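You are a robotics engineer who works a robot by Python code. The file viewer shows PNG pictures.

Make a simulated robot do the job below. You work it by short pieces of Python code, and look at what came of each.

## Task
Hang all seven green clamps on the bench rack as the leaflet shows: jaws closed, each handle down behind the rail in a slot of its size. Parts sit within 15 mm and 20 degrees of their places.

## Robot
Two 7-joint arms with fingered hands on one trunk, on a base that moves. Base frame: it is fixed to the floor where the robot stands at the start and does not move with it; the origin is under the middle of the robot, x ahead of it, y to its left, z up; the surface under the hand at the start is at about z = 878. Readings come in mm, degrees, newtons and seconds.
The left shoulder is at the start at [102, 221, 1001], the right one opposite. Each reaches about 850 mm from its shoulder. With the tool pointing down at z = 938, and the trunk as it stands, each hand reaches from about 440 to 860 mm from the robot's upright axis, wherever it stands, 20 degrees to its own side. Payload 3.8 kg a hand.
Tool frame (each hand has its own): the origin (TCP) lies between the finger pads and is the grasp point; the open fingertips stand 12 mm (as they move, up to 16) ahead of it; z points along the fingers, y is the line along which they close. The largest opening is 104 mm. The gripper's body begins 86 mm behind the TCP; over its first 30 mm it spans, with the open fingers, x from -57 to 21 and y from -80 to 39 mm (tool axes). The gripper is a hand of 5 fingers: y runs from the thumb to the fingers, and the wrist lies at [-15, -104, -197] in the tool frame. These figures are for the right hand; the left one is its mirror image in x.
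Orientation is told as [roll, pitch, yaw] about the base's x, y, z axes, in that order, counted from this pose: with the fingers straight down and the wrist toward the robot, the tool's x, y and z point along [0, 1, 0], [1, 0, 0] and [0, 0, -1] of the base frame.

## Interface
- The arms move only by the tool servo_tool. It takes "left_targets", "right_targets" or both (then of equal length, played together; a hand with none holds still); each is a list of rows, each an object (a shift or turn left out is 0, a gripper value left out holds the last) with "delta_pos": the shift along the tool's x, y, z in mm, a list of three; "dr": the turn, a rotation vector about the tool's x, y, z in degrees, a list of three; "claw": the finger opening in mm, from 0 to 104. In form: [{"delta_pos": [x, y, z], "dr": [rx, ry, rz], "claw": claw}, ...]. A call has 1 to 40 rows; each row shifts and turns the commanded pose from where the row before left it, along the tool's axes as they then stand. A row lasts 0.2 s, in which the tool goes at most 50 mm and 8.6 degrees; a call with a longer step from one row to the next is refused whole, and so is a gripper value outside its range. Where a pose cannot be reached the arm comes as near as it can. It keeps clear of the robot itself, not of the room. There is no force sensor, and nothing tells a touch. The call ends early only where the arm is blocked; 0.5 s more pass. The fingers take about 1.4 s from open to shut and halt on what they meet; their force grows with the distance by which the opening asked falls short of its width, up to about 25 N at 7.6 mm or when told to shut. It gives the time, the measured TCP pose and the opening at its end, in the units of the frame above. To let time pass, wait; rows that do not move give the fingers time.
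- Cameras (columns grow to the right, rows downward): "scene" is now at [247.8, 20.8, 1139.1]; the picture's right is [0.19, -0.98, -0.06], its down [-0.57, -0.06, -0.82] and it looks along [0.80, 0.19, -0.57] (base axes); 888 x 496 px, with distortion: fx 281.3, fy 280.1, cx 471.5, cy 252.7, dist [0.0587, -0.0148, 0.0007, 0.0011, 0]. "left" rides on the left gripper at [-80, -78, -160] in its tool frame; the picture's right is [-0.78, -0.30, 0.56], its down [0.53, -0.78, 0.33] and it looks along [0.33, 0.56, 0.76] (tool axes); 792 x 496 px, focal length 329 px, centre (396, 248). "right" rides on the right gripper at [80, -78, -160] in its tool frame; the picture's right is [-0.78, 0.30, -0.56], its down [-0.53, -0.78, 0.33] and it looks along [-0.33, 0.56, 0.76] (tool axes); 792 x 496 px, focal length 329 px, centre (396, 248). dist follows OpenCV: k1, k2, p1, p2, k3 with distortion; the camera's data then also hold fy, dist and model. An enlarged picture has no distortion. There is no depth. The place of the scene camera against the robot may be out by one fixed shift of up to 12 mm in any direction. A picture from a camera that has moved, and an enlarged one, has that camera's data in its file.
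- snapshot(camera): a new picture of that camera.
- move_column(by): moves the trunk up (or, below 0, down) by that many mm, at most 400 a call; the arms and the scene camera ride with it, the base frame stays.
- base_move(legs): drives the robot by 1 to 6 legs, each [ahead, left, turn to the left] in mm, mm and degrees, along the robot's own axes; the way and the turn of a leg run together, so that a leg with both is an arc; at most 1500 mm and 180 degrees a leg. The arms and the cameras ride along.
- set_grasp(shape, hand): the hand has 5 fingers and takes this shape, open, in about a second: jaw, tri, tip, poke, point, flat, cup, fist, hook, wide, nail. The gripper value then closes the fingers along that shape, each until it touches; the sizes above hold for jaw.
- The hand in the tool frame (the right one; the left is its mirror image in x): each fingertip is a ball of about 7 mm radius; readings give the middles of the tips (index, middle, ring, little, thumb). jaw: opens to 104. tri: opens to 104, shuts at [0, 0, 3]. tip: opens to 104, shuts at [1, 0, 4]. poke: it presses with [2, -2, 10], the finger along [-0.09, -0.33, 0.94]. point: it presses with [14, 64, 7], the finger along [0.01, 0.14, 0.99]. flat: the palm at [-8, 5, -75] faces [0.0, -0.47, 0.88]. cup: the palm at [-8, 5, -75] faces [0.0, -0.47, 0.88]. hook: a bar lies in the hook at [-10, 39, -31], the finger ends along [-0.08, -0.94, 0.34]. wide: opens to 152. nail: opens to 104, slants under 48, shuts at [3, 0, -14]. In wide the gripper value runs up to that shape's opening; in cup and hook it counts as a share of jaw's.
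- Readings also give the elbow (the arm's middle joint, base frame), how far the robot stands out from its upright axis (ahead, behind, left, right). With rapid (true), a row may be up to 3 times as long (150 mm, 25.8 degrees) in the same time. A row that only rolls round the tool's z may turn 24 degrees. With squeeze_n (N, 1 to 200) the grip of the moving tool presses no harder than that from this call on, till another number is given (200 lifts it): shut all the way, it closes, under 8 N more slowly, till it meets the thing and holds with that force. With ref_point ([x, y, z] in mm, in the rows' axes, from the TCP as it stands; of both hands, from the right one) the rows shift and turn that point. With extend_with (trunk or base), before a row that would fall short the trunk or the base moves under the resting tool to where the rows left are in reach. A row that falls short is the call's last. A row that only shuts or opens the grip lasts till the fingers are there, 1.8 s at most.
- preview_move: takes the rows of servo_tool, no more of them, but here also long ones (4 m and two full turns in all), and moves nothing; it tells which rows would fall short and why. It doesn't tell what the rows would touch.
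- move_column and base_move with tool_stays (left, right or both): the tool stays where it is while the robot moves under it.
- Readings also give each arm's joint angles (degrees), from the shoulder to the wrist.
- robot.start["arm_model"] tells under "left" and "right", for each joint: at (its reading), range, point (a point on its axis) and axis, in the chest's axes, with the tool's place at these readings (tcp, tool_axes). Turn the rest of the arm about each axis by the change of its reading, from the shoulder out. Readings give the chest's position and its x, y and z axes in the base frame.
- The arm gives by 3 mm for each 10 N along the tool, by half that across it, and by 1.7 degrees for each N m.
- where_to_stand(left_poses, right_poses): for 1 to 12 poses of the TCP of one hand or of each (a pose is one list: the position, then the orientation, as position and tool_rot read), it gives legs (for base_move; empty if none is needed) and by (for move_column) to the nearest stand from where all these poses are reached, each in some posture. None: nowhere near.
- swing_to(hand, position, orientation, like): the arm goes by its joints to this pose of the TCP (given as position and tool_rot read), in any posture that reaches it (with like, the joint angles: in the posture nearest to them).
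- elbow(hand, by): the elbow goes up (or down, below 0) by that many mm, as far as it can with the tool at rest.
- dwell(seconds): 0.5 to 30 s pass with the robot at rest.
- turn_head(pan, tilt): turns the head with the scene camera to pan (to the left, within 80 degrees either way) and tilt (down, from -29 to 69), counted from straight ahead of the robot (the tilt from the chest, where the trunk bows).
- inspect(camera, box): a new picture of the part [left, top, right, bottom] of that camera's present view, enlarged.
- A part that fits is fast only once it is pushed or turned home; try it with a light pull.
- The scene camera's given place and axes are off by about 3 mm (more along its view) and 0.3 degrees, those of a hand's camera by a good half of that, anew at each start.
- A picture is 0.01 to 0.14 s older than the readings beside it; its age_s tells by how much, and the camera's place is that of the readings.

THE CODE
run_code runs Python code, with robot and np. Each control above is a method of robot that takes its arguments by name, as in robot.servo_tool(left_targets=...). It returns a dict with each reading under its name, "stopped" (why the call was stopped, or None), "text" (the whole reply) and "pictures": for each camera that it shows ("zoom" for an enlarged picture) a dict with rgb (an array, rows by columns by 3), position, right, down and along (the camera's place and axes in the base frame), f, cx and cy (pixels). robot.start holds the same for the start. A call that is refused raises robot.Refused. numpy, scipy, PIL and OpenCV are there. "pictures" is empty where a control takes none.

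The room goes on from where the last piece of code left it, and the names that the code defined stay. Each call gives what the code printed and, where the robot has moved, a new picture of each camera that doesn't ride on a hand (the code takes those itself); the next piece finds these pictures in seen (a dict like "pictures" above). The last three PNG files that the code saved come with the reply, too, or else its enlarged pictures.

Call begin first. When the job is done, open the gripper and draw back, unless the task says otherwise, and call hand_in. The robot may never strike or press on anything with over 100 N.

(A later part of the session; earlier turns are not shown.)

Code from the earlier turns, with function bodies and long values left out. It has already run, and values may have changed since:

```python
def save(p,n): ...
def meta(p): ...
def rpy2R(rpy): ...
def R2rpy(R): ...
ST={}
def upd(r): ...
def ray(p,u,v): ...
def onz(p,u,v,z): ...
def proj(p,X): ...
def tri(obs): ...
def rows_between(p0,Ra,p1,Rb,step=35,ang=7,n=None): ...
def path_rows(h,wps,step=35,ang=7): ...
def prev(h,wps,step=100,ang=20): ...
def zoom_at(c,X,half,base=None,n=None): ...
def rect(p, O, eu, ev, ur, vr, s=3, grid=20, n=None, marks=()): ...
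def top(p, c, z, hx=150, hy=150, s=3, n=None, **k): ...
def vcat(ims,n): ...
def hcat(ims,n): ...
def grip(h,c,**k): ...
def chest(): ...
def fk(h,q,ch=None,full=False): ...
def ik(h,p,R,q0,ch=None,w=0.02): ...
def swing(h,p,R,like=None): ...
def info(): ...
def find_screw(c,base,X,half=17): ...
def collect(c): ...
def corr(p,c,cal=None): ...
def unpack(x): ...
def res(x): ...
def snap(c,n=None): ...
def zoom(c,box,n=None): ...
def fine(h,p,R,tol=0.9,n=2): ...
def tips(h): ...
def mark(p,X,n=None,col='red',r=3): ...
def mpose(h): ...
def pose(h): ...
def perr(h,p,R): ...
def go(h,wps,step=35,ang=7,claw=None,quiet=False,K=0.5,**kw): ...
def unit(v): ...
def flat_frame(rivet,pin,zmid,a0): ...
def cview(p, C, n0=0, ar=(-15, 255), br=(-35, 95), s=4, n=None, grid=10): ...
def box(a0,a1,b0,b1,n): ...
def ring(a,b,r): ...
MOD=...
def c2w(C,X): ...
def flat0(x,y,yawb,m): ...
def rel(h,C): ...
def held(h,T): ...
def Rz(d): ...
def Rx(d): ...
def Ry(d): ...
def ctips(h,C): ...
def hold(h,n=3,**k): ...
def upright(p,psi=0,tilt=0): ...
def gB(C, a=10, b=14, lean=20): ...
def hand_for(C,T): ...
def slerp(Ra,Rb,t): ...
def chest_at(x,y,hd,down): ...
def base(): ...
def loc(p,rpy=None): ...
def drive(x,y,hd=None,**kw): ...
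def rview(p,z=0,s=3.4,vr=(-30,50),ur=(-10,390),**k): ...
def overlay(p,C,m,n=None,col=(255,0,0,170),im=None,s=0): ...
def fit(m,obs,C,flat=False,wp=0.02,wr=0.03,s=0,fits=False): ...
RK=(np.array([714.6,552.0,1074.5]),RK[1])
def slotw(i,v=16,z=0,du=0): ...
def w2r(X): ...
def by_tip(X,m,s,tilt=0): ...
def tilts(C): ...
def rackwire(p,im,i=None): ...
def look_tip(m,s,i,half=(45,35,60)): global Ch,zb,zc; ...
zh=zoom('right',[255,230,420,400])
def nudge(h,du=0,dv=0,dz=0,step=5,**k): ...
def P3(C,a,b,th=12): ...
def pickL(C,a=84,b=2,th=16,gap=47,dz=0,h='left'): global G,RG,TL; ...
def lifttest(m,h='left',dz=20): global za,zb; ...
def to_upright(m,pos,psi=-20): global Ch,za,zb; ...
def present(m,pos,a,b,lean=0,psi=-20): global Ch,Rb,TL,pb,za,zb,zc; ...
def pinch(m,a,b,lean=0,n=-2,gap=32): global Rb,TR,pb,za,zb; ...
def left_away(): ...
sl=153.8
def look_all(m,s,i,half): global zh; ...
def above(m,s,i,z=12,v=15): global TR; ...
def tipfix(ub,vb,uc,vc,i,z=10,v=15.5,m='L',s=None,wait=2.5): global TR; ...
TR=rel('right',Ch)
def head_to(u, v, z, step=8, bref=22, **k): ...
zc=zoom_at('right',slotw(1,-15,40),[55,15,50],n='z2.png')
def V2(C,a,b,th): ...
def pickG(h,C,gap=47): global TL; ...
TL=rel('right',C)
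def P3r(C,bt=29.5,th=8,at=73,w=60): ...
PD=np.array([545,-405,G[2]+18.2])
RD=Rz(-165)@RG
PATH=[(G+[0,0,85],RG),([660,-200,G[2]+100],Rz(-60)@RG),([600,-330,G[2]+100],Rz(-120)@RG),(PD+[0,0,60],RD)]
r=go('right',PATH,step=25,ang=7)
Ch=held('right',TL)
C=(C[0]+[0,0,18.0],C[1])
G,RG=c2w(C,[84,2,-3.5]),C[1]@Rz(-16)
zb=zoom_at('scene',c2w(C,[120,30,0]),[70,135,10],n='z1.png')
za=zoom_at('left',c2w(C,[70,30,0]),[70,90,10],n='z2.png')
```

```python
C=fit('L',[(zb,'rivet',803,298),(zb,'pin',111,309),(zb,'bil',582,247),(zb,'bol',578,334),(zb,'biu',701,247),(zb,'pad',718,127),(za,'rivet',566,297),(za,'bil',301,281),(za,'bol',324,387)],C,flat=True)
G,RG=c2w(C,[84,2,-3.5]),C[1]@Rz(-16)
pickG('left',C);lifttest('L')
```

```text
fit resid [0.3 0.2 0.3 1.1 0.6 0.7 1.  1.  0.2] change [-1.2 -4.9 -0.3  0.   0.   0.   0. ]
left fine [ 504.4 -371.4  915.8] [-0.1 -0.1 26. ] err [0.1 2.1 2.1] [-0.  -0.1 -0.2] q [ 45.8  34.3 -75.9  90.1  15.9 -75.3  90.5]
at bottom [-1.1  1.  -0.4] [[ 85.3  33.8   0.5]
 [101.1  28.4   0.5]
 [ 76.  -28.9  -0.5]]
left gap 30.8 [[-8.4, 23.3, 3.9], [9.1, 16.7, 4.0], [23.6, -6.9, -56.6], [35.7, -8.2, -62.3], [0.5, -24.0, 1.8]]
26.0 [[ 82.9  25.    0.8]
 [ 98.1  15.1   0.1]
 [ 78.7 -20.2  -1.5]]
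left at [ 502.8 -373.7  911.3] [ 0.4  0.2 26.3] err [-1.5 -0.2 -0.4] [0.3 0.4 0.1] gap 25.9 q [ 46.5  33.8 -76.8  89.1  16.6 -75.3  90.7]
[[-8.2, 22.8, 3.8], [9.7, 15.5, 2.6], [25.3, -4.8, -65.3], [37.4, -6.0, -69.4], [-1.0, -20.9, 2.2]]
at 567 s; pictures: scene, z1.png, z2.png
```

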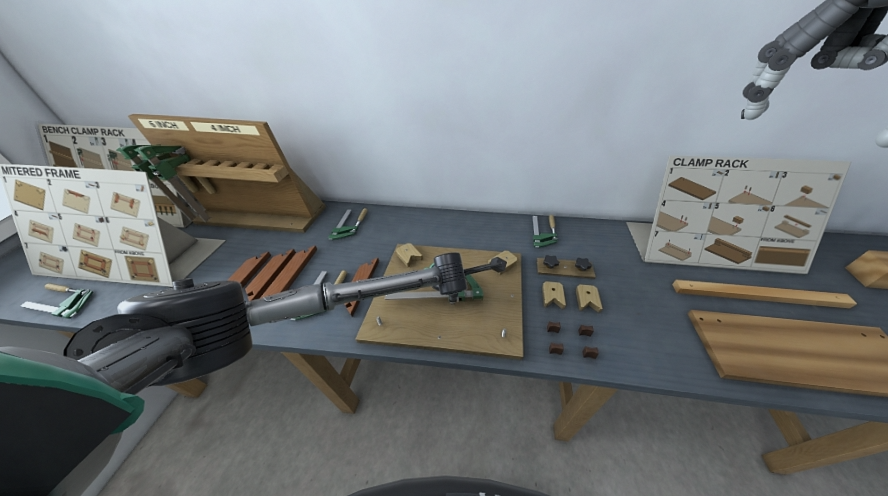

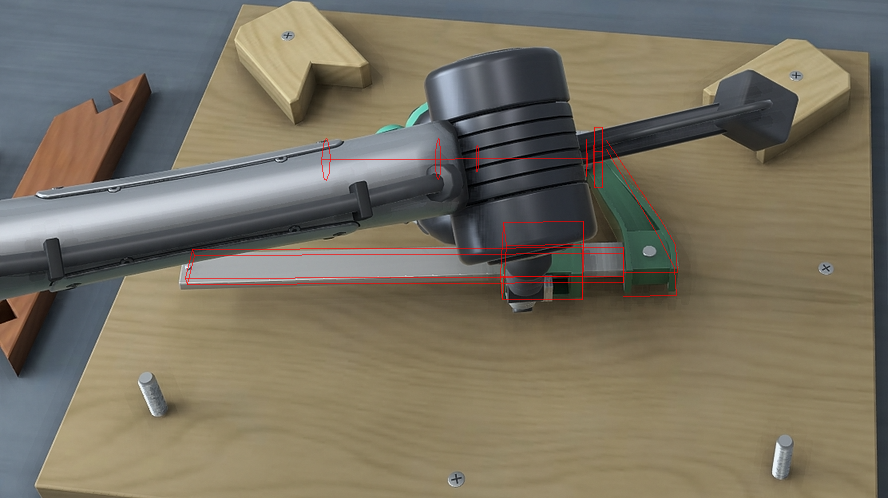

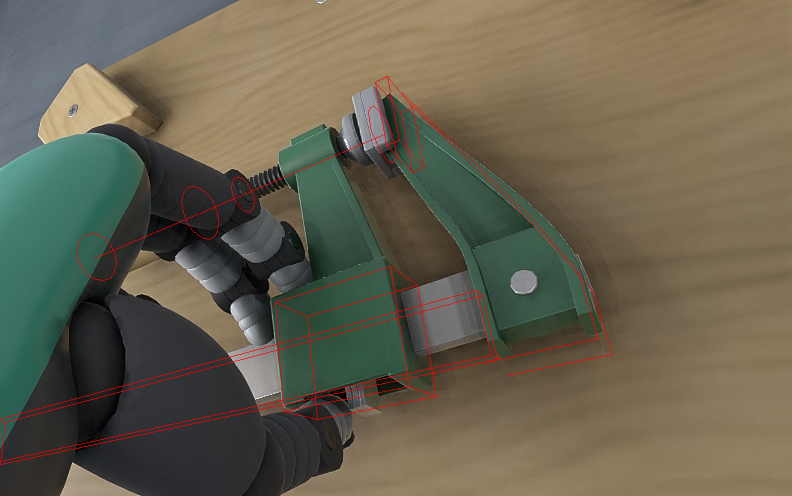

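```python
Ru=upright([0,0,0],-20)[1]@TL[1].T
go('left',[(G+[0,0,70],RG),([520,-450,1100],slerp(RG,Ru,0.45))],step=25,ang=5)
HP=loc([530,-30,1290])[0]
to_upright('L',HP)
```

```text
left at [ 521.7 -448.5 1102. ] [-37.9  16.4   9.3] err [1.7 1.5 2. ] [-0.2 -0.  -0.2] gap 25.6 q [ 49.7  44.7 -55.5 100.9  60.1 -59.1  73.9]
left at [ 534.8 -549.  1206.1] [-89.5  16.3 -19.5] err [ 2.7 -0.8  0.9] [ 0.  -0.   0.3] gap 24.5 q [ 40.   25.5 -36.9  80.6 107.3 -49.8  37.6]
24.5 [[-9.2, 21.7, 3.7], [7.7, 15.6, 3.4], [24.7, -4.0, -64.7], [37.4, -6.0, -69.4], [0.4, -20.9, 2.2]] [204.1, -189.7, 1179.2]
at 574 s; pictures: scene, z1.png, z2.png
```

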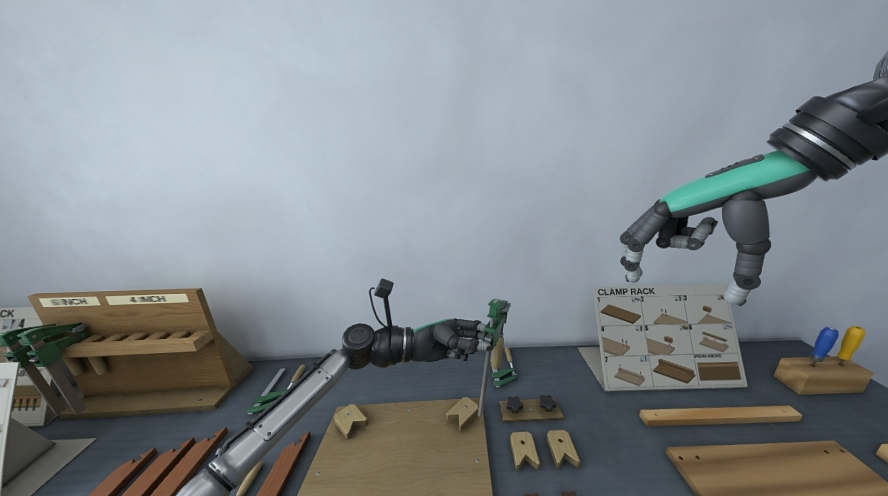

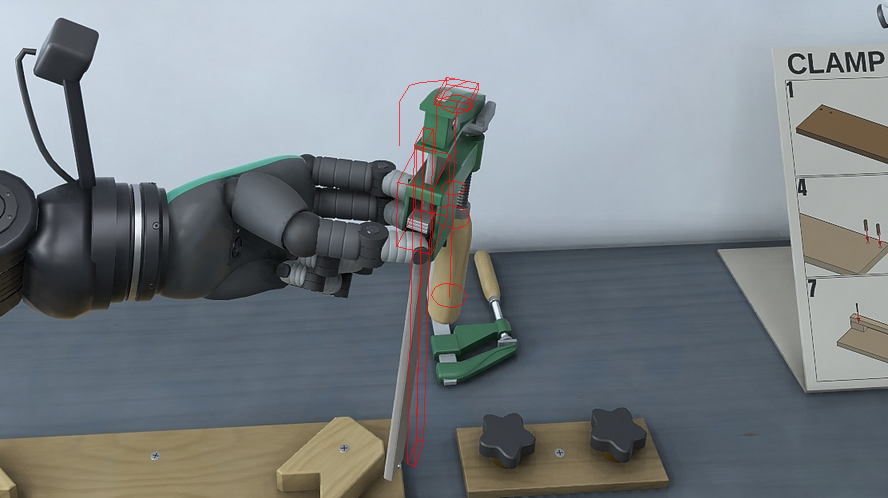

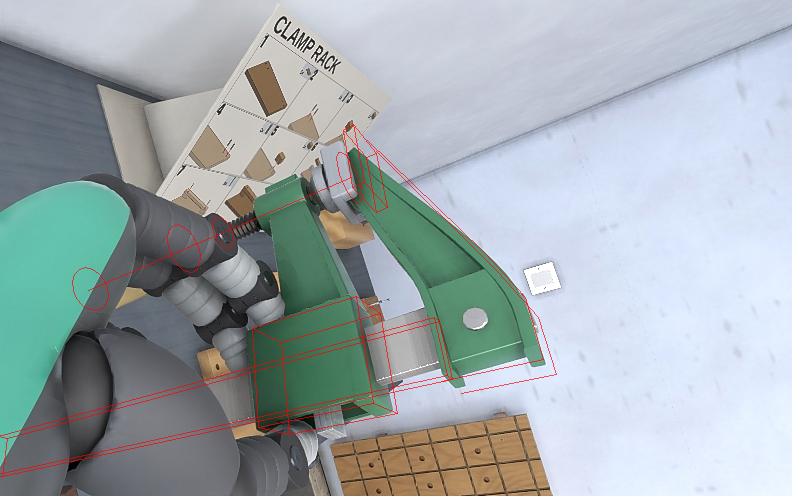

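```python
Ch=fit('L',[(zb,'rivet2',455,125),(zb,'pin2',399,466),(zb,'beo2',390,481),(zb,'tip',444,312),(zb,'clutch',418,225),(za,'rivet',474,318),(za,'bil',247,331),(za,'biu',348,296),(za,'pad',335,170)],Ch)
present('L',HP,14.5,22)
```

```text
fit resid [1.1 1.2 1.2 2.3 1.  0.9 0.2 0.6 0.5] change [  3.8 -10.7  -4.2   5.6   2.7  -3.4   0. ]
left at [ 531.7 -544.8 1208.2] [-94.3  12.1 -17.6] err [ 0.1  0.8 -0.3] [-0.1  0.1 -0.1] gap 24.9 q [ 34.7  24.7 -33.6  83.  111.1 -45.3  31.6]
right at [ 549.8 -559.  1326.9] [ 0.1  0.2 69.6] err [-1.4 -1.7  1.7] [-0.1  0.  -0.3] gap 32.4 q [ 81.2  18.6 -45.7  69.2  81.5 -91.4 -25.2]
at 578 s; pictures: scene, z1.png, z2.png, z3.png
```

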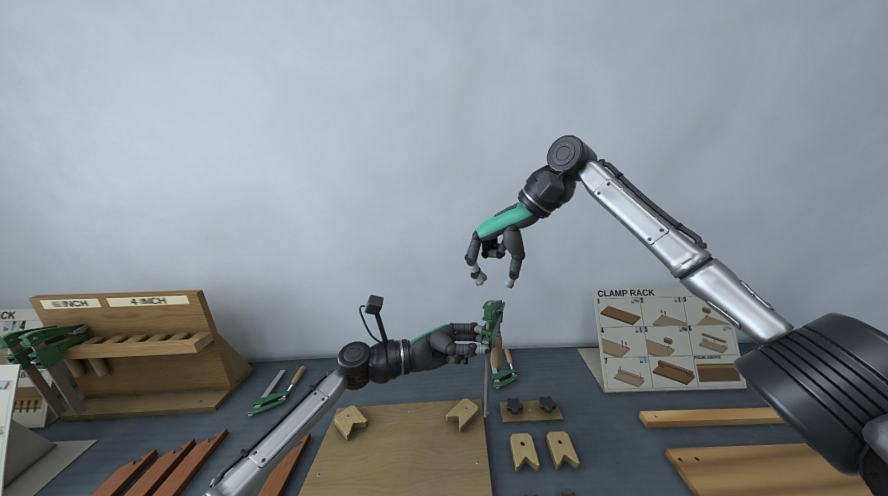

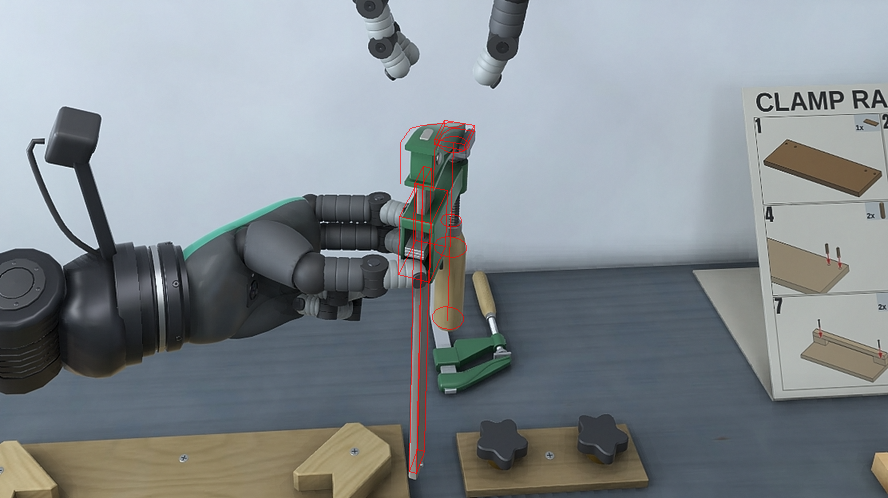

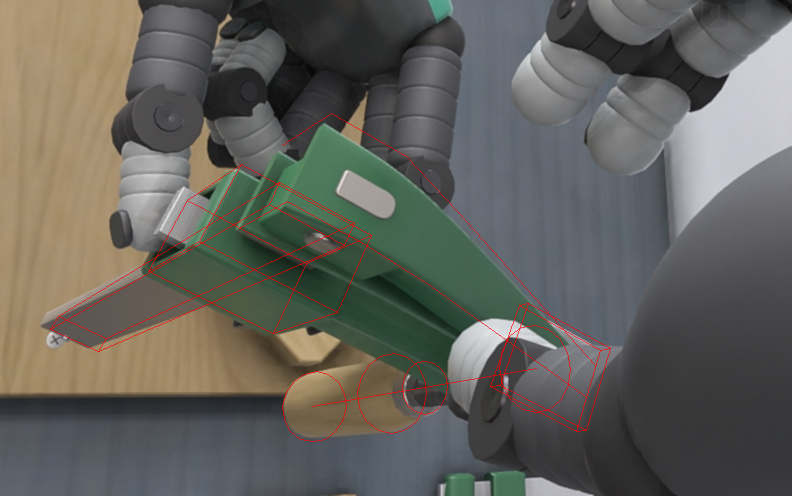

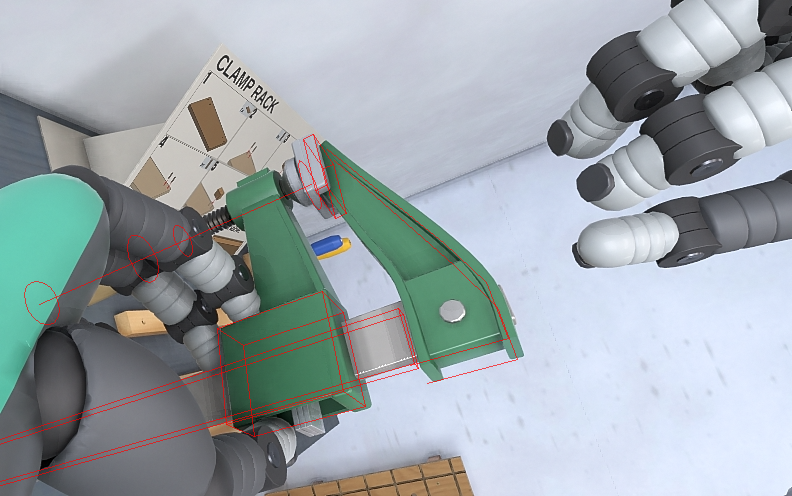

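```python
pinch('L',14.5,22.5,n=0)
```

```text
right fine [ 551.8 -557.1 1275.2] [ 0.1  0.1 70.1] err [ 0.1  0.4 -0. ] [ 0.  -0.   0.2] q [ 75.   20.1 -46.4  72.4  79.8 -87.6 -26.9]
[[ 17.8  12.2 -23.3]
 [ 18.4  31.2 -24.7]
 [ 17.6  23.1  23.3]]
right gap 9.0 [[7.5, 11.7, 3.6], [-9.4, 12.4, 4.0], [-24.9, -6.8, -58.5], [-36.2, -8.0, -63.7], [-0.1, -12.6, 2.3]]
6.7 [[ 19.   11.8 -11.5]
 [ 18.9  27.3 -11.1]
 [ 17.8  21.3  11.6]]
at 584 s; pictures: scene, z1.png, z2.png
```

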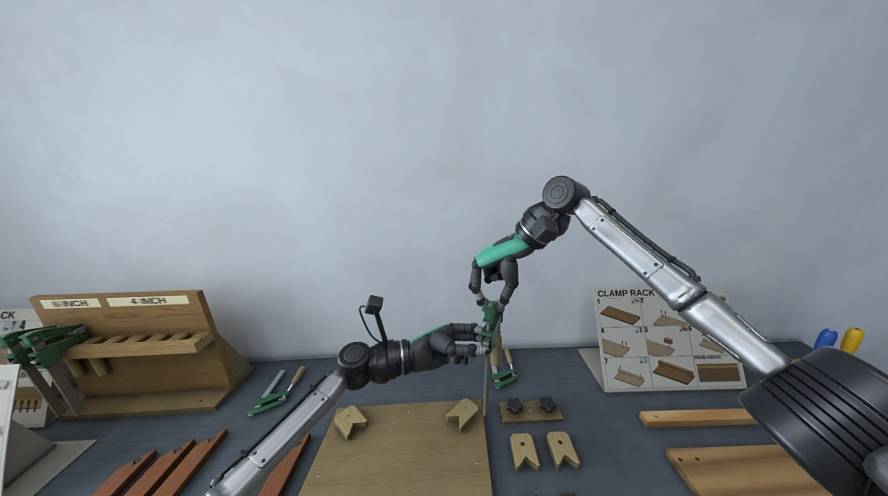

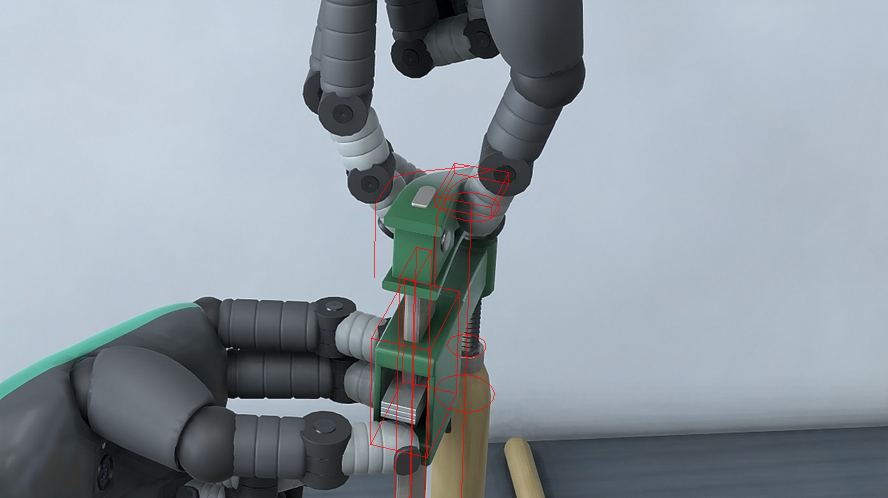

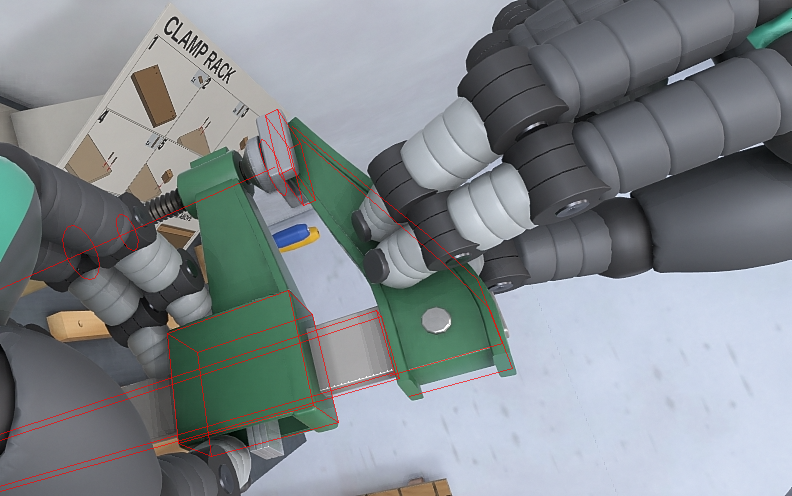

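```python
grip('left',40);hold('left',3);print(ctips('left',Ch)[[0,1,4]])
p,R=pose('right')
go('right',[(p+[0,0,20],R)],step=5,quiet=True)
print(ST['right_finger_gap'],ST['right_fingertips'])
go('right',[(p+[0,0,162],R)],step=8)
Ch=held('right',TR)
zb=zoom_at('scene',c2w(Ch,[170,30,0]),[50,30,180]);overlay(zb,Ch,'L','z1.png',s=154)
za=snap('left','z2.png')
```

```text
left gap 44.7 [[-8.5, 32.7, 4.4], [9.2, 27.9, 4.5], [25.3, -8.0, -56.9], [35.9, -8.6, -62.5], [-0.2, -28.3, 3.2]]
[[ 79.4  32.1  -2.9]
 [ 95.4  24.3  -1.7]
 [ 75.1 -27.9  -0.4]]
7.6 [[8.4, 12.0, 4.1], [-11.0, 12.6, 3.6], [-24.4, -4.1, -66.2], [-37.3, -5.7, -71.1], [0.2, -12.1, 2.9]]
right at [ 551.  -558.  1437.9] [ 0.1  0.1 70.1] err [-0.7 -0.7  0.7] [ 0.  -0.   0.1] gap 7.9 q [ 97.8  11.7 -46.   50.9  85.4 -98.1 -28.5]
at 592 s; pictures: scene, z1.png, z2.png
```

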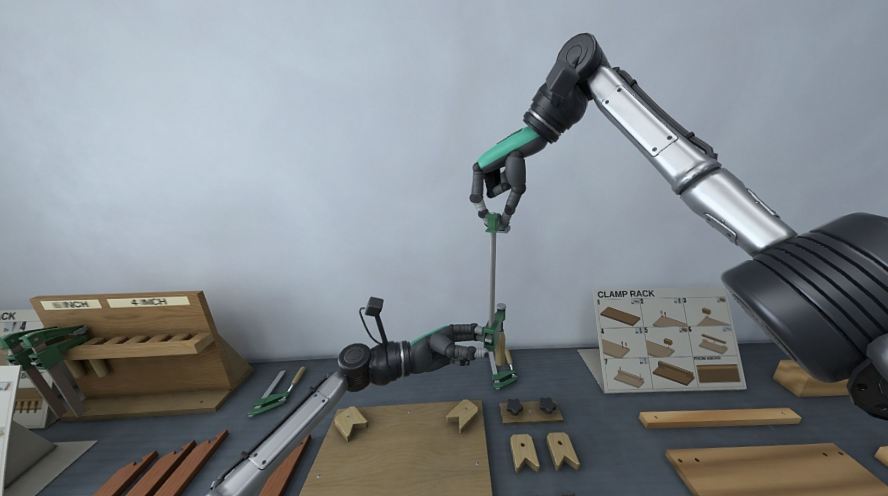

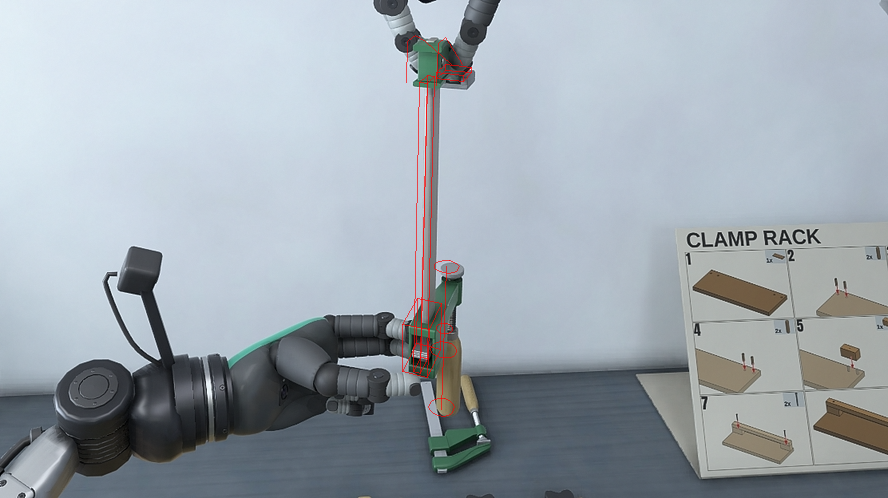

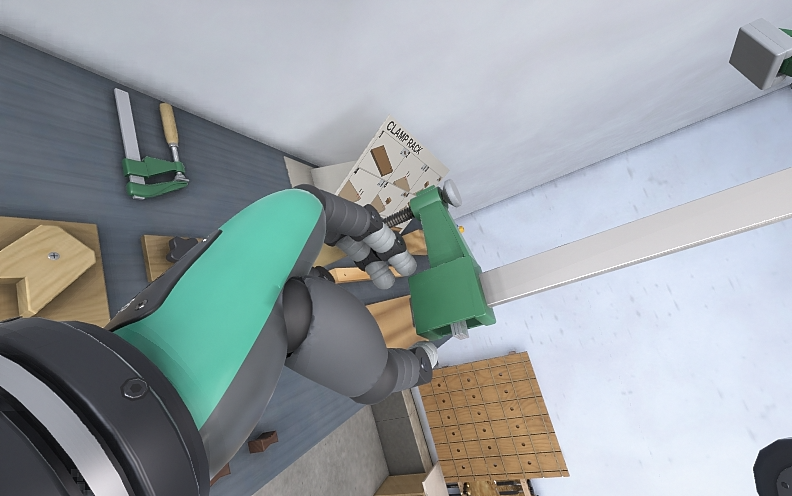

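```python
def to_rack(y,z=1475):
    left_away()
    go('right',[loc([440,-70,z],[0,0,68])],step=15,ang=3,quiet=True)
    if ST['stands out'][2]>420: upd(robot.elbow(hand='left',by=-55));print(ST['left_elbow'],ST['stands out'])
    if base()[0][1]<y-250: drive(20,y-150,None)
    drive(56,y,27)
    upd(robot.turn_head(pan=-22,tilt=28))
    print(ST['right_finger_gap'],ST['trunk travel left (down, up)'])
to_rack(372)
wps=[hand_for(by_tip(X,'L',sl),TR) for X in [(545,420,1150),(635,408,1147),slotw(2,-8,38,0)]]
go('right',wps,step=15,ang=2)
upd(robot.dwell(seconds=3))
look_all('L',sl,2,(55,35,105))
```

```text
left elbow [-16.8, -50.7, 1218.0] [618.0, 342.0, 546.0, 336.0]
[-22.0, -98.3, 1165.0] [506.0, 342.0, 495.0, 416.0]
base [23.6, 238.4, -0.3] [506.0, 344.0, 495.0, 417.0]
base [52.2, 375.1, 27.8] [506.0, 358.0, 496.0, 416.0]
6.4 [-445.0, 11.0]
right at [ 667.4  412.  1436.2] [-0.3 -0.1 93.7] err [ 0.4  0.3 -2.5] [ 0.1 -0.2  0.2] gap 6.1 q [  99.5   32.8  -47.9   47.    91.9 -104.9  -44.2]
model tip [137.3  -8.2  35.6]
at 617 s; pictures: scene, z1.png, z2.png, z3.png
```

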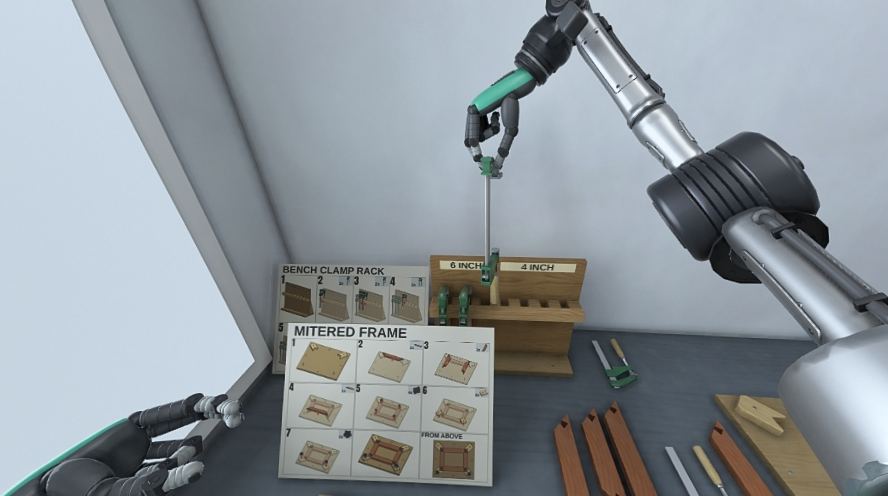

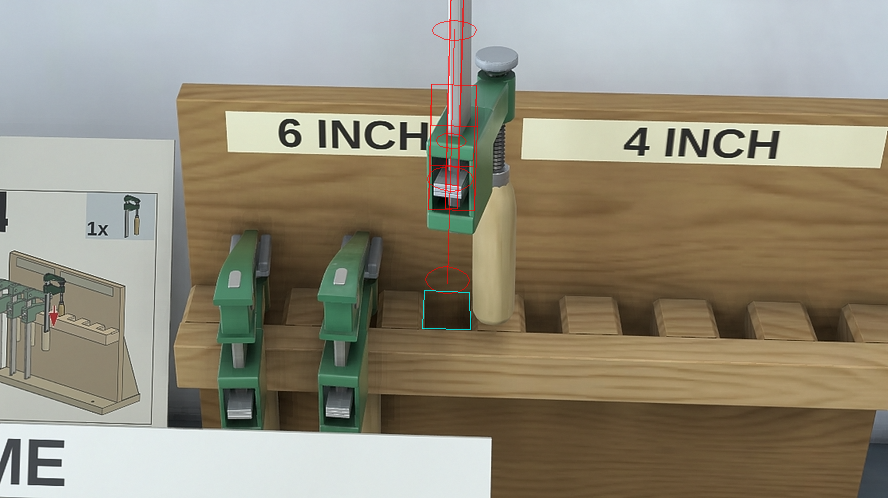

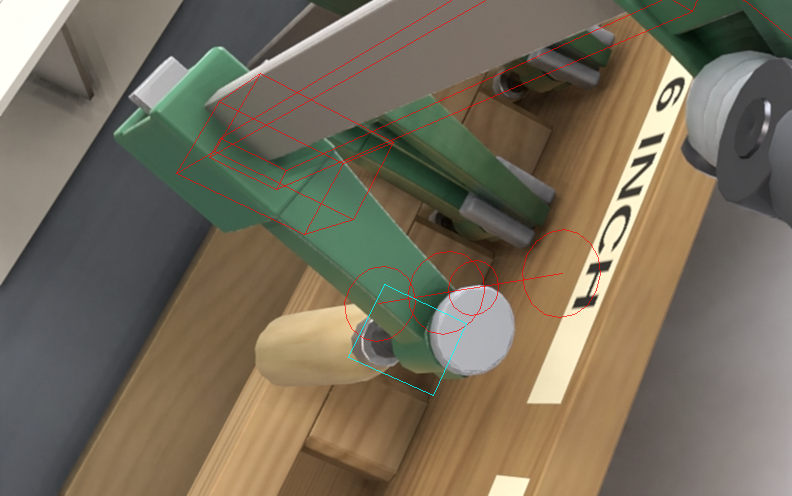

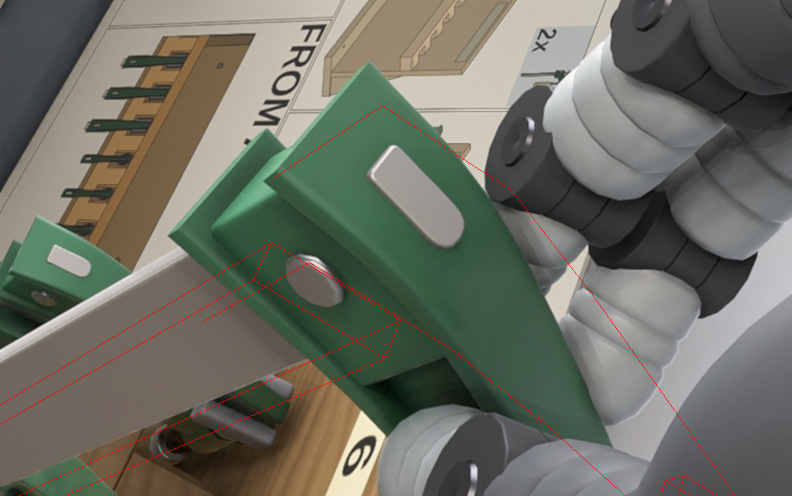

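```python
Ch=fit('L',[(zb,'swivel',497,56),(zb,'tip',493,312),(zb,'tip',493,312),(zb,'bol',428,228),(zb,'bol2',473,232),(zc,'swivel',472,329),(zc,'tip',290,353),(zc,'bou',218,46),(zc,'bou2',152,110),(zc,'bol2',115,133),(zh,'top',416,196),(zh,'rivet2',314,280),(zh,'hto',369,62),(zh,'hto2',264,180),(zh,'hlo2',169,235)],Ch,s=sl)
print(ST['right_fingertips']);print(ctips('right',Ch)[[0,1,4]])
TR=rel('right',Ch);print('tilts',tilts(Ch),'tip',w2r(c2w(Ch,[187+sl,70.7,0])))
w=hand_for(by_tip(slotw(2,8,16),'L',sl),TR);print(w[0],R2rpy(w[1]),ik('right',*w,ST['right_joint angles']))
```

```text
fit resid [2.2 0.9 0.9 0.7 0.5 0.4 2.2 1.4 1.6 1.7 0.8 1.1 1.  0.8 1.3] change [ -5.4   2.8  -1.7  -1.7   1.7 -14.1   0. ]
[[9.3, 13.1, 3.9], [-7.4, 9.1, 2.6], [-24.4, -4.1, -66.2], [-37.3, -5.7, -71.1], [4.6, -12.3, 2.5]]
[[ 14.8  16.5 -15. ]
 [ 12.9  33.6 -15.2]
 [ 13.8  27.3   8.5]]
tilts [14.1 -1.6 -1.8] tip [159.7 -27.5  32.3]
[ 688.1  417.2 1419.3] [ -2.1  -1.4 107.6] (array([ 108.2,   19.6,  -50.8,   14.2,   89.6, -108.5,  -73.3]), np.float64(0.2255194159997434))
at 617 s; pictures: none, as the robot has not moved
```

```python
p,R=pose('right');Rn=Rz(8)@R
def tip_to(i,v,z,Rn,m,s,du=0):
    X=slotw(i,v,z,du);return X-Rn@(TR[0]+TR[1]@(np.array(MOD[m]['kp']['tip'])+[s,0,0])),Rn
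w=tip_to(2,14,14,Rn,'L',sl);print(w[0],ik('right',*w,ST['right_joint angles']))
go('right',[w],step=4,ang=0.8)
upd(robot.dwell(seconds=2.5))
look_all('L',sl,2,(55,35,105))
```

```text
[ 703.7  431.7 1418. ] (array([ 109.1,   17.3,  -52.4,   11. ,   88. , -103.9,  -69.3]), np.float64(8.480183550322325))
['right hand out of reach, approached as far as the arm can: row 9 (row 9: the arm is stretched; short by 4.0 mm and 1.0 degrees)']
right at [ 691.3  426.5 1426.6] [-0.6  0.  99.1] err [-12.4  -5.2   8.6] [ 0.  -0.4 -2.5] gap 6.4 q [ 110.3   18.   -54.    12.6   89.4 -105.4  -65.7]
model tip [144.1   3.   22.6]
at 622 s; pictures: scene, z1.png, z2.png, z3.png
```

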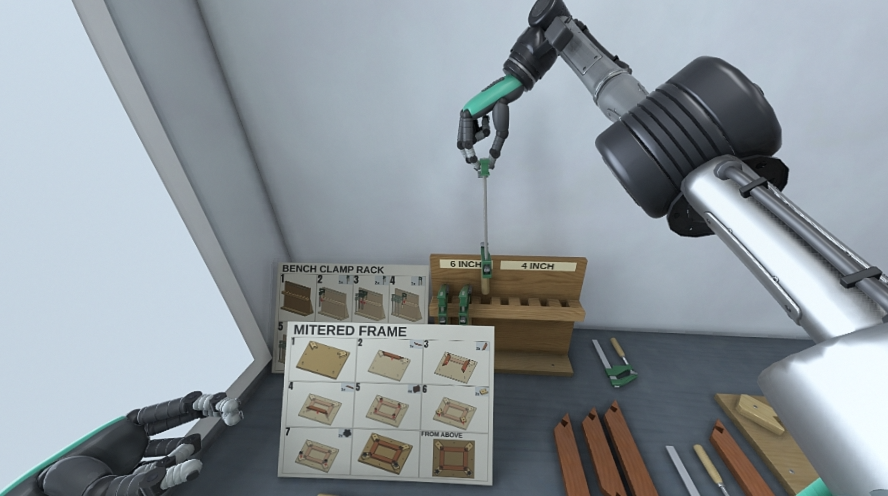

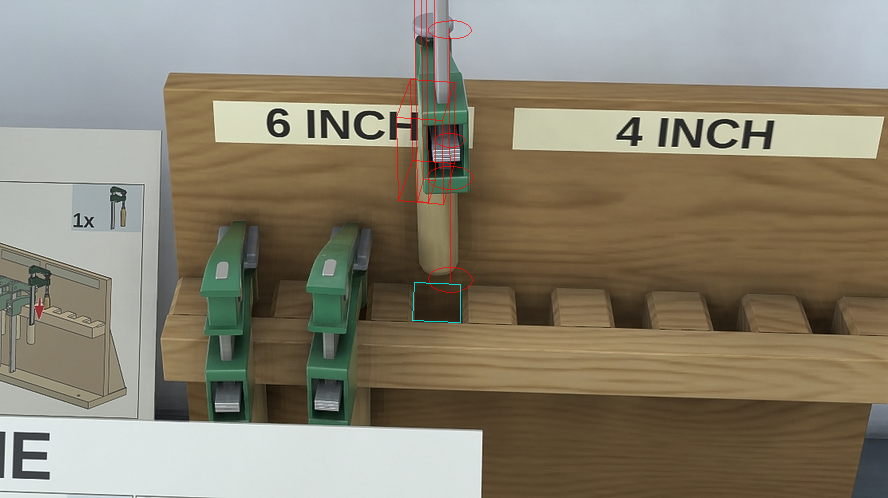

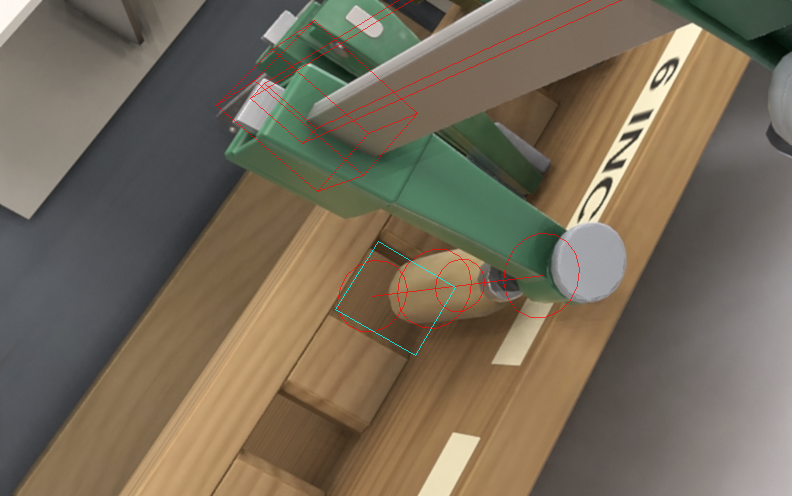

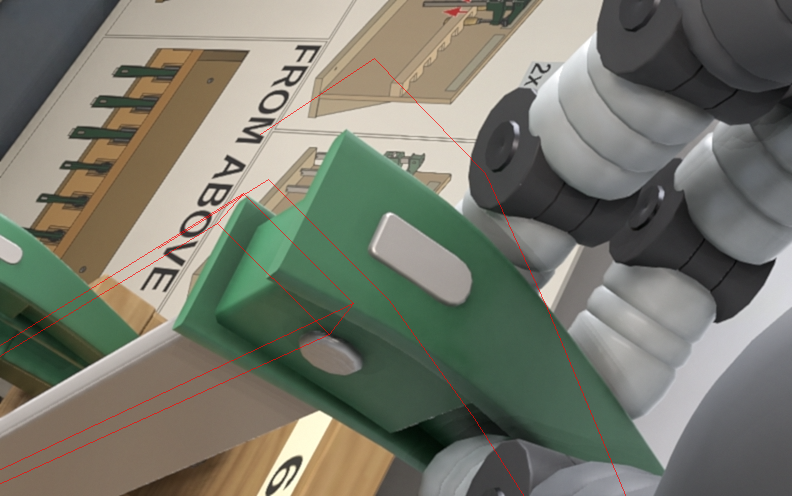

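```python
Ch=fit('L',[(zb,'swivel',434,22),(zb,'tip',438,264),(zb,'tip',438,264),(zb,'bol',425,192),(zb,'bol2',469,192),(zc,'swivel',589,261),(zc,'tip',421,291),(zc,'bou',309,63),(zc,'bol2',224,155),(zh,'top',421,258),(zh,'rivet2',330,354),(zh,'hto',345,130),(zh,'hto2',272,276),(zh,'hlo2',173,326)],Ch,s=sl)
TR=rel('right',Ch);X,e=tri([(zb,438,264),(zc,421,291)]);r=w2r(X);print(tilts(Ch),r,e)
nudge('right',137.7-r[0],15.5-r[1],7-r[2],step=2.5)
look_tip('L',sl,2,(55,35,100))
```

```text
fit resid [2.3 1.1 1.1 0.9 1.4 0.2 2.1 1.2 1.8 0.7 0.9 1.3 0.4 1.5] change [ 3.6 -5.   0.5 -0.2 -0.9 12.   0. ]
[-3.5 -2.1 -0.1] [136.8  15.8  25.1] [1.0, 1.0]
right at [ 692.1  424.9 1406.2] [-0.6  0.2 99.1] err [ 0.9 -0.8 -2. ] [-0.1 -0.  -0. ] gap 7.0 q [ 102.2   25.4  -50.8   29.7   90.4 -104.3  -58.7]
model tip [139.6  15.3   4.2]
at 624 s; pictures: scene, z1.png, z2.png
```

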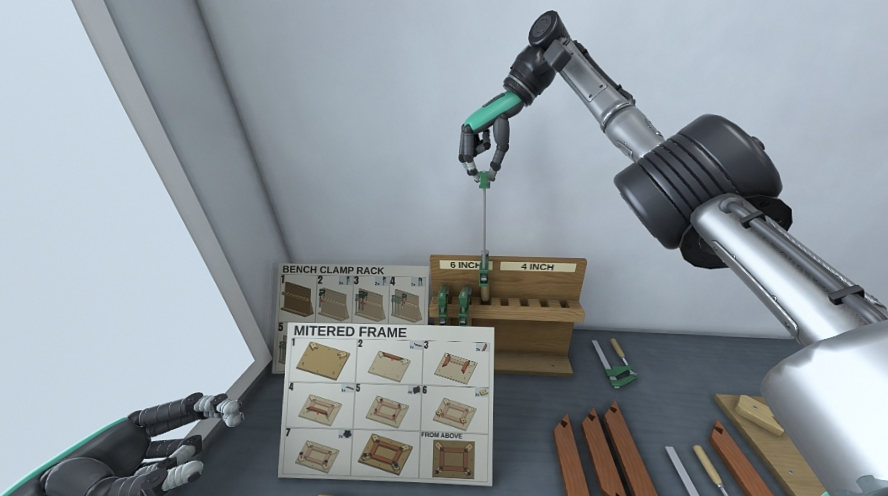

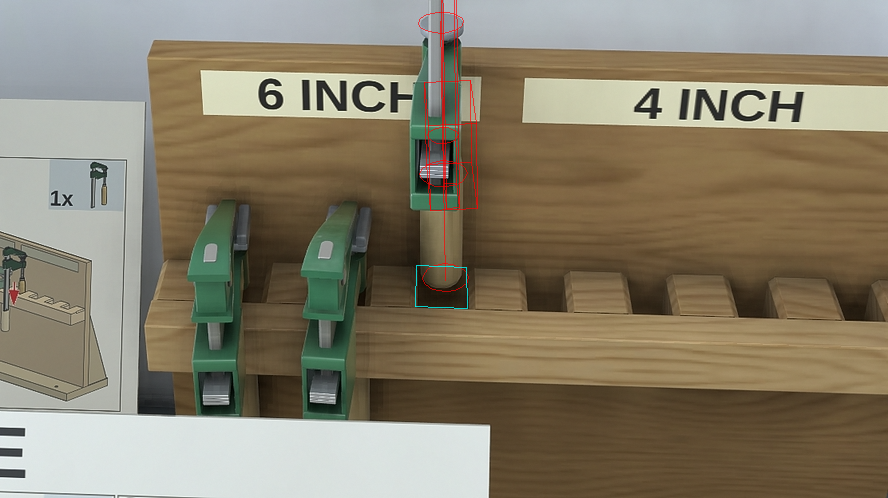

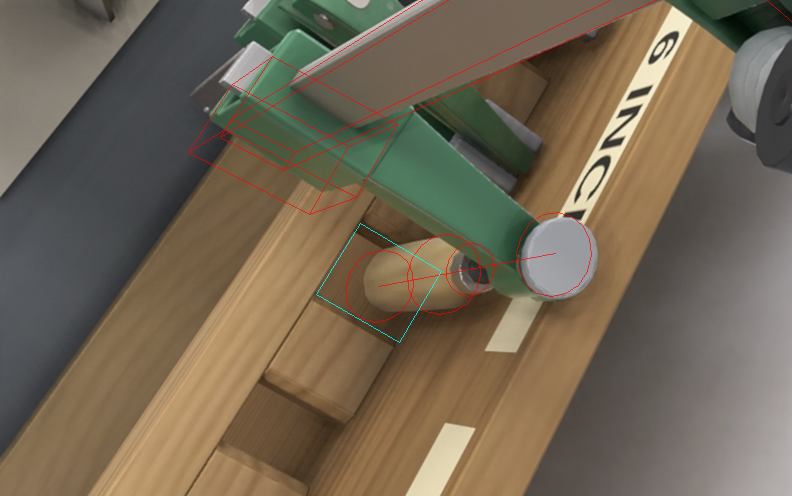

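```python
nudge('right',dv=-1.5,dz=-32,step=4)
look_tip('L',sl,2,(55,35,100))
```

```text
right at [ 689.3  424.  1374.5] [-0.6  0.2 99. ] err [-0.9 -1.2 -0.7] [-0.  -0.  -0.1] gap 7.1 q [  94.9   30.4  -48.9   41.6   91.6 -101.9  -54.8]
model tip [140.4  12.4 -27.5]
at 627 s; pictures: scene, z1.png, z2.png
```

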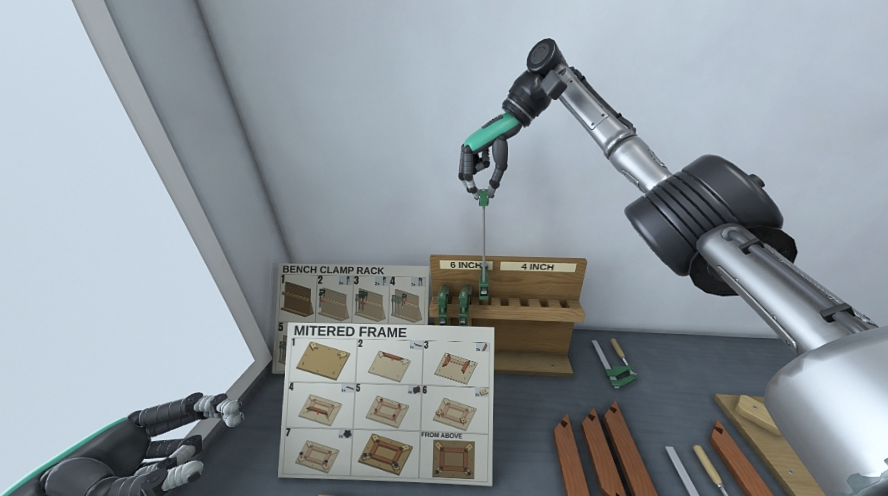

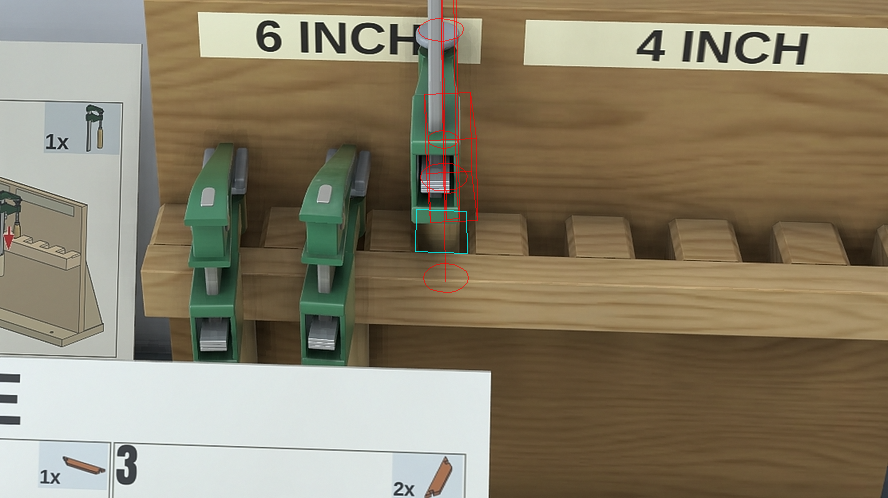

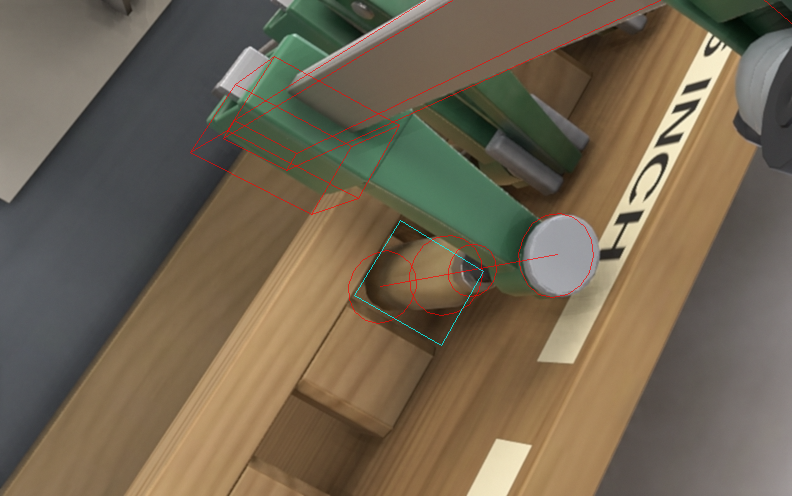

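```python
head_to(139,-56,228)
head_to(140,-56.5,140)
head_to(140,-56.5,100,step=6)
zb=zoom_at('scene',slotw(2,-20,60),[55,45,70],n='z1.png')
zc=zoom_at('right',slotw(2,-20,20),[65,45,70],n='z2.png')
```

```text
right at [ 689.4  417.  1287.8] [-0.3 -0.1 99. ] err [-2.3  1.6 -1.5] [ 0.2  0.3 -0.1] gap 6.6 q [ 81.7  37.6 -48.3  54.3  93.8 -94.7 -54.8]
right at [ 692.   414.1 1200.9] [-0.3 -0.1 99. ] err [ 0.8 -0.3 -0.4] [ 0.1  0.2 -0. ] gap 6.2 q [ 71.5  39.9 -47.3  58.3  93.1 -88.  -58.2]
right at [ 692.3  414.7 1162.5] [-0.3 -0.1 99. ] err [1.1 0.3 1.2] [ 0.1  0.1 -0. ] gap 6.4 q [ 67.3  39.8 -47.1  58.6  92.5 -84.7 -60.3]
at 634 s; pictures: scene, z1.png, z2.png
```

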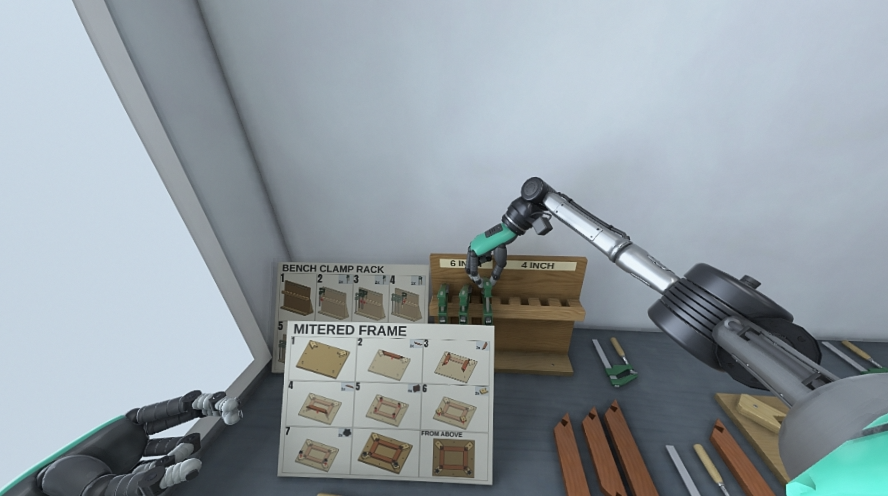

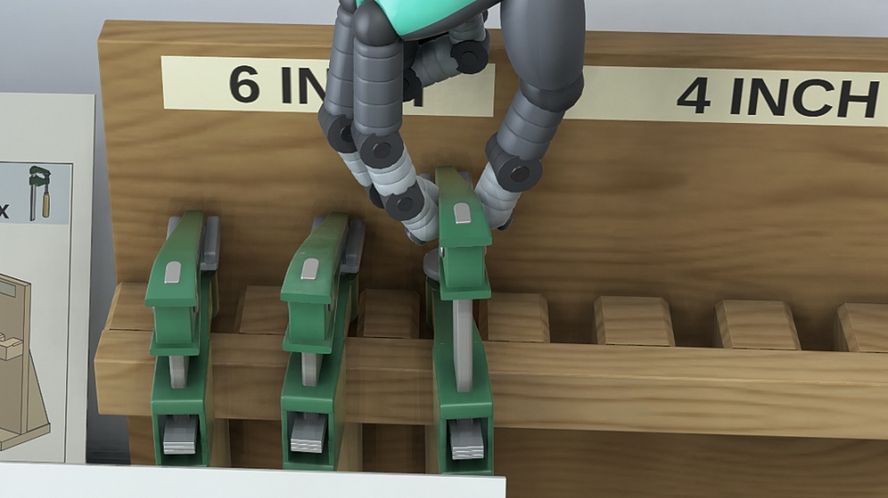

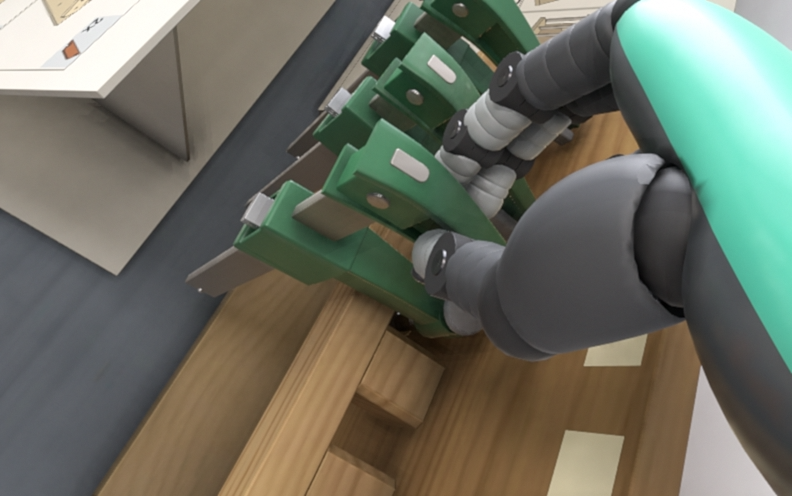

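```python
p,R=pose('right')
go('right',[(p+RK[1]@[0,2,0],Rz(-5)@R)],step=3,ang=1.5,quiet=True)
nudge('right',dz=-20,step=5,quiet=True);nudge('right',dz=-5,step=2.5)
zb=zoom_at('scene',slotw(2,-20,50),[55,45,60],n='z1.png')
print(w2r(c2w(held('right',TR),[0,22,0])),ST['right_fingertips'])
```

```text
right at [ 691.1  415.9 1136.1] [-0.1 -0.2 94.2] err [-0.  -0.5 -0.3] [0.  0.1 0. ] gap 6.0 q [ 64.6  42.  -49.4  62.   92.9 -78.5 -55.8]
[138.3 -34.8  74.8] [[9.4, 11.2, 3.4], [-5.1, 12.6, 3.6], [-24.4, -4.1, -66.2], [-37.3, -5.7, -71.1], [-0.5, -11.9, 3.6]]
at 639 s; pictures: scene, z1.png
```

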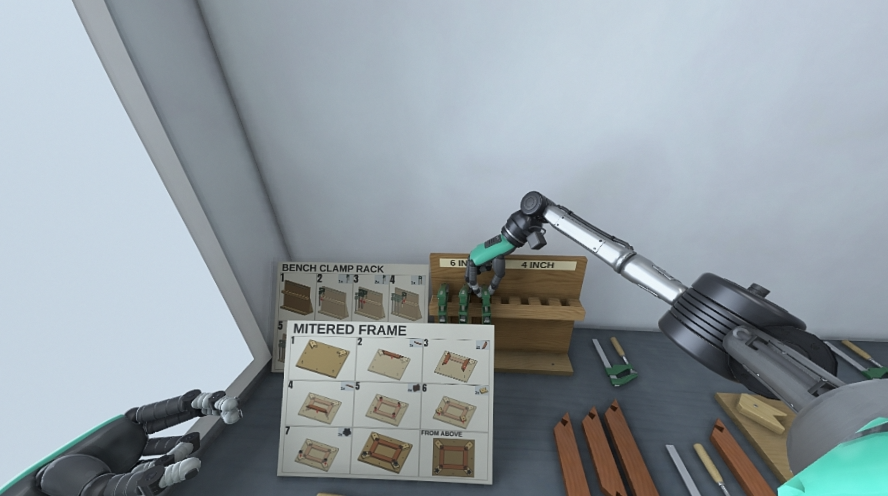

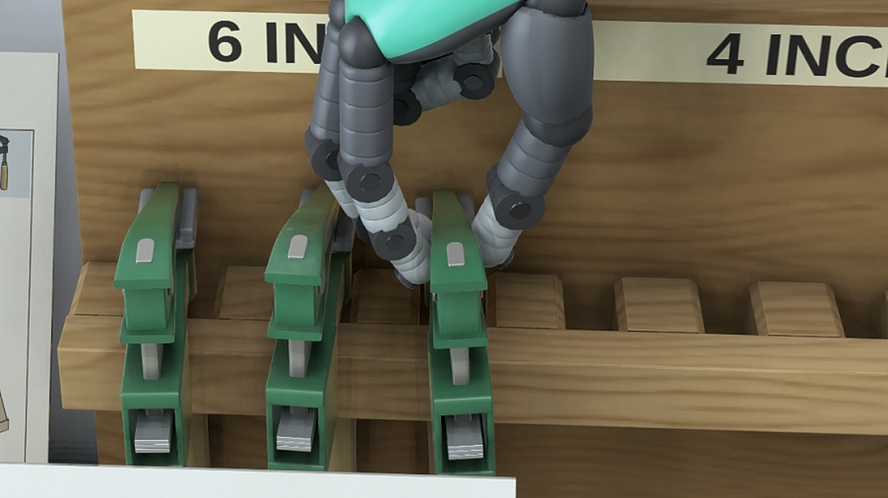

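```python
grip('right',22);hold('right',4)
nudge('right',dz=40,step=6,quiet=True);nudge('right',dz=70,dv=-20,du=30,step=20,quiet=True)
zb=zoom_at('scene',slotw(1,-20,30),[55,80,70],n='z1.png')
go('right',[([620,230,1240],rpy2R([-25,0,85]))],step=30,ang=5,quiet=True)
zc=zoom_at('right',slotw(2,-15,40),[55,15,50],n='z2.png')
go('right',[loc([400,-230,1400],[0,0,55])],step=40,quiet=True)
drive(10,300,0)
drive(-10,-120,0)
upd(robot.turn_head(pan=12,tilt=45))
zs1=zoom_at('scene',[475,-18,868],[90,50,10],n='z3.png')
```

```text
right gap 20.2 [[8.7, 17.7, 4.4], [-8.9, 18.4, 3.7], [-25.4, -7.1, -57.3], [-35.5, -8.5, -63.2], [-0.1, -19.2, 3.0]]
base [11.3, 301.4, 0.1] [461.0, 362.0, 494.0, 543.0]
base [-5.1, -140.3, 0.5] [461.0, 361.0, 494.0, 543.0]
at 657 s; pictures: scene, z1.png, z2.png, z3.png
```

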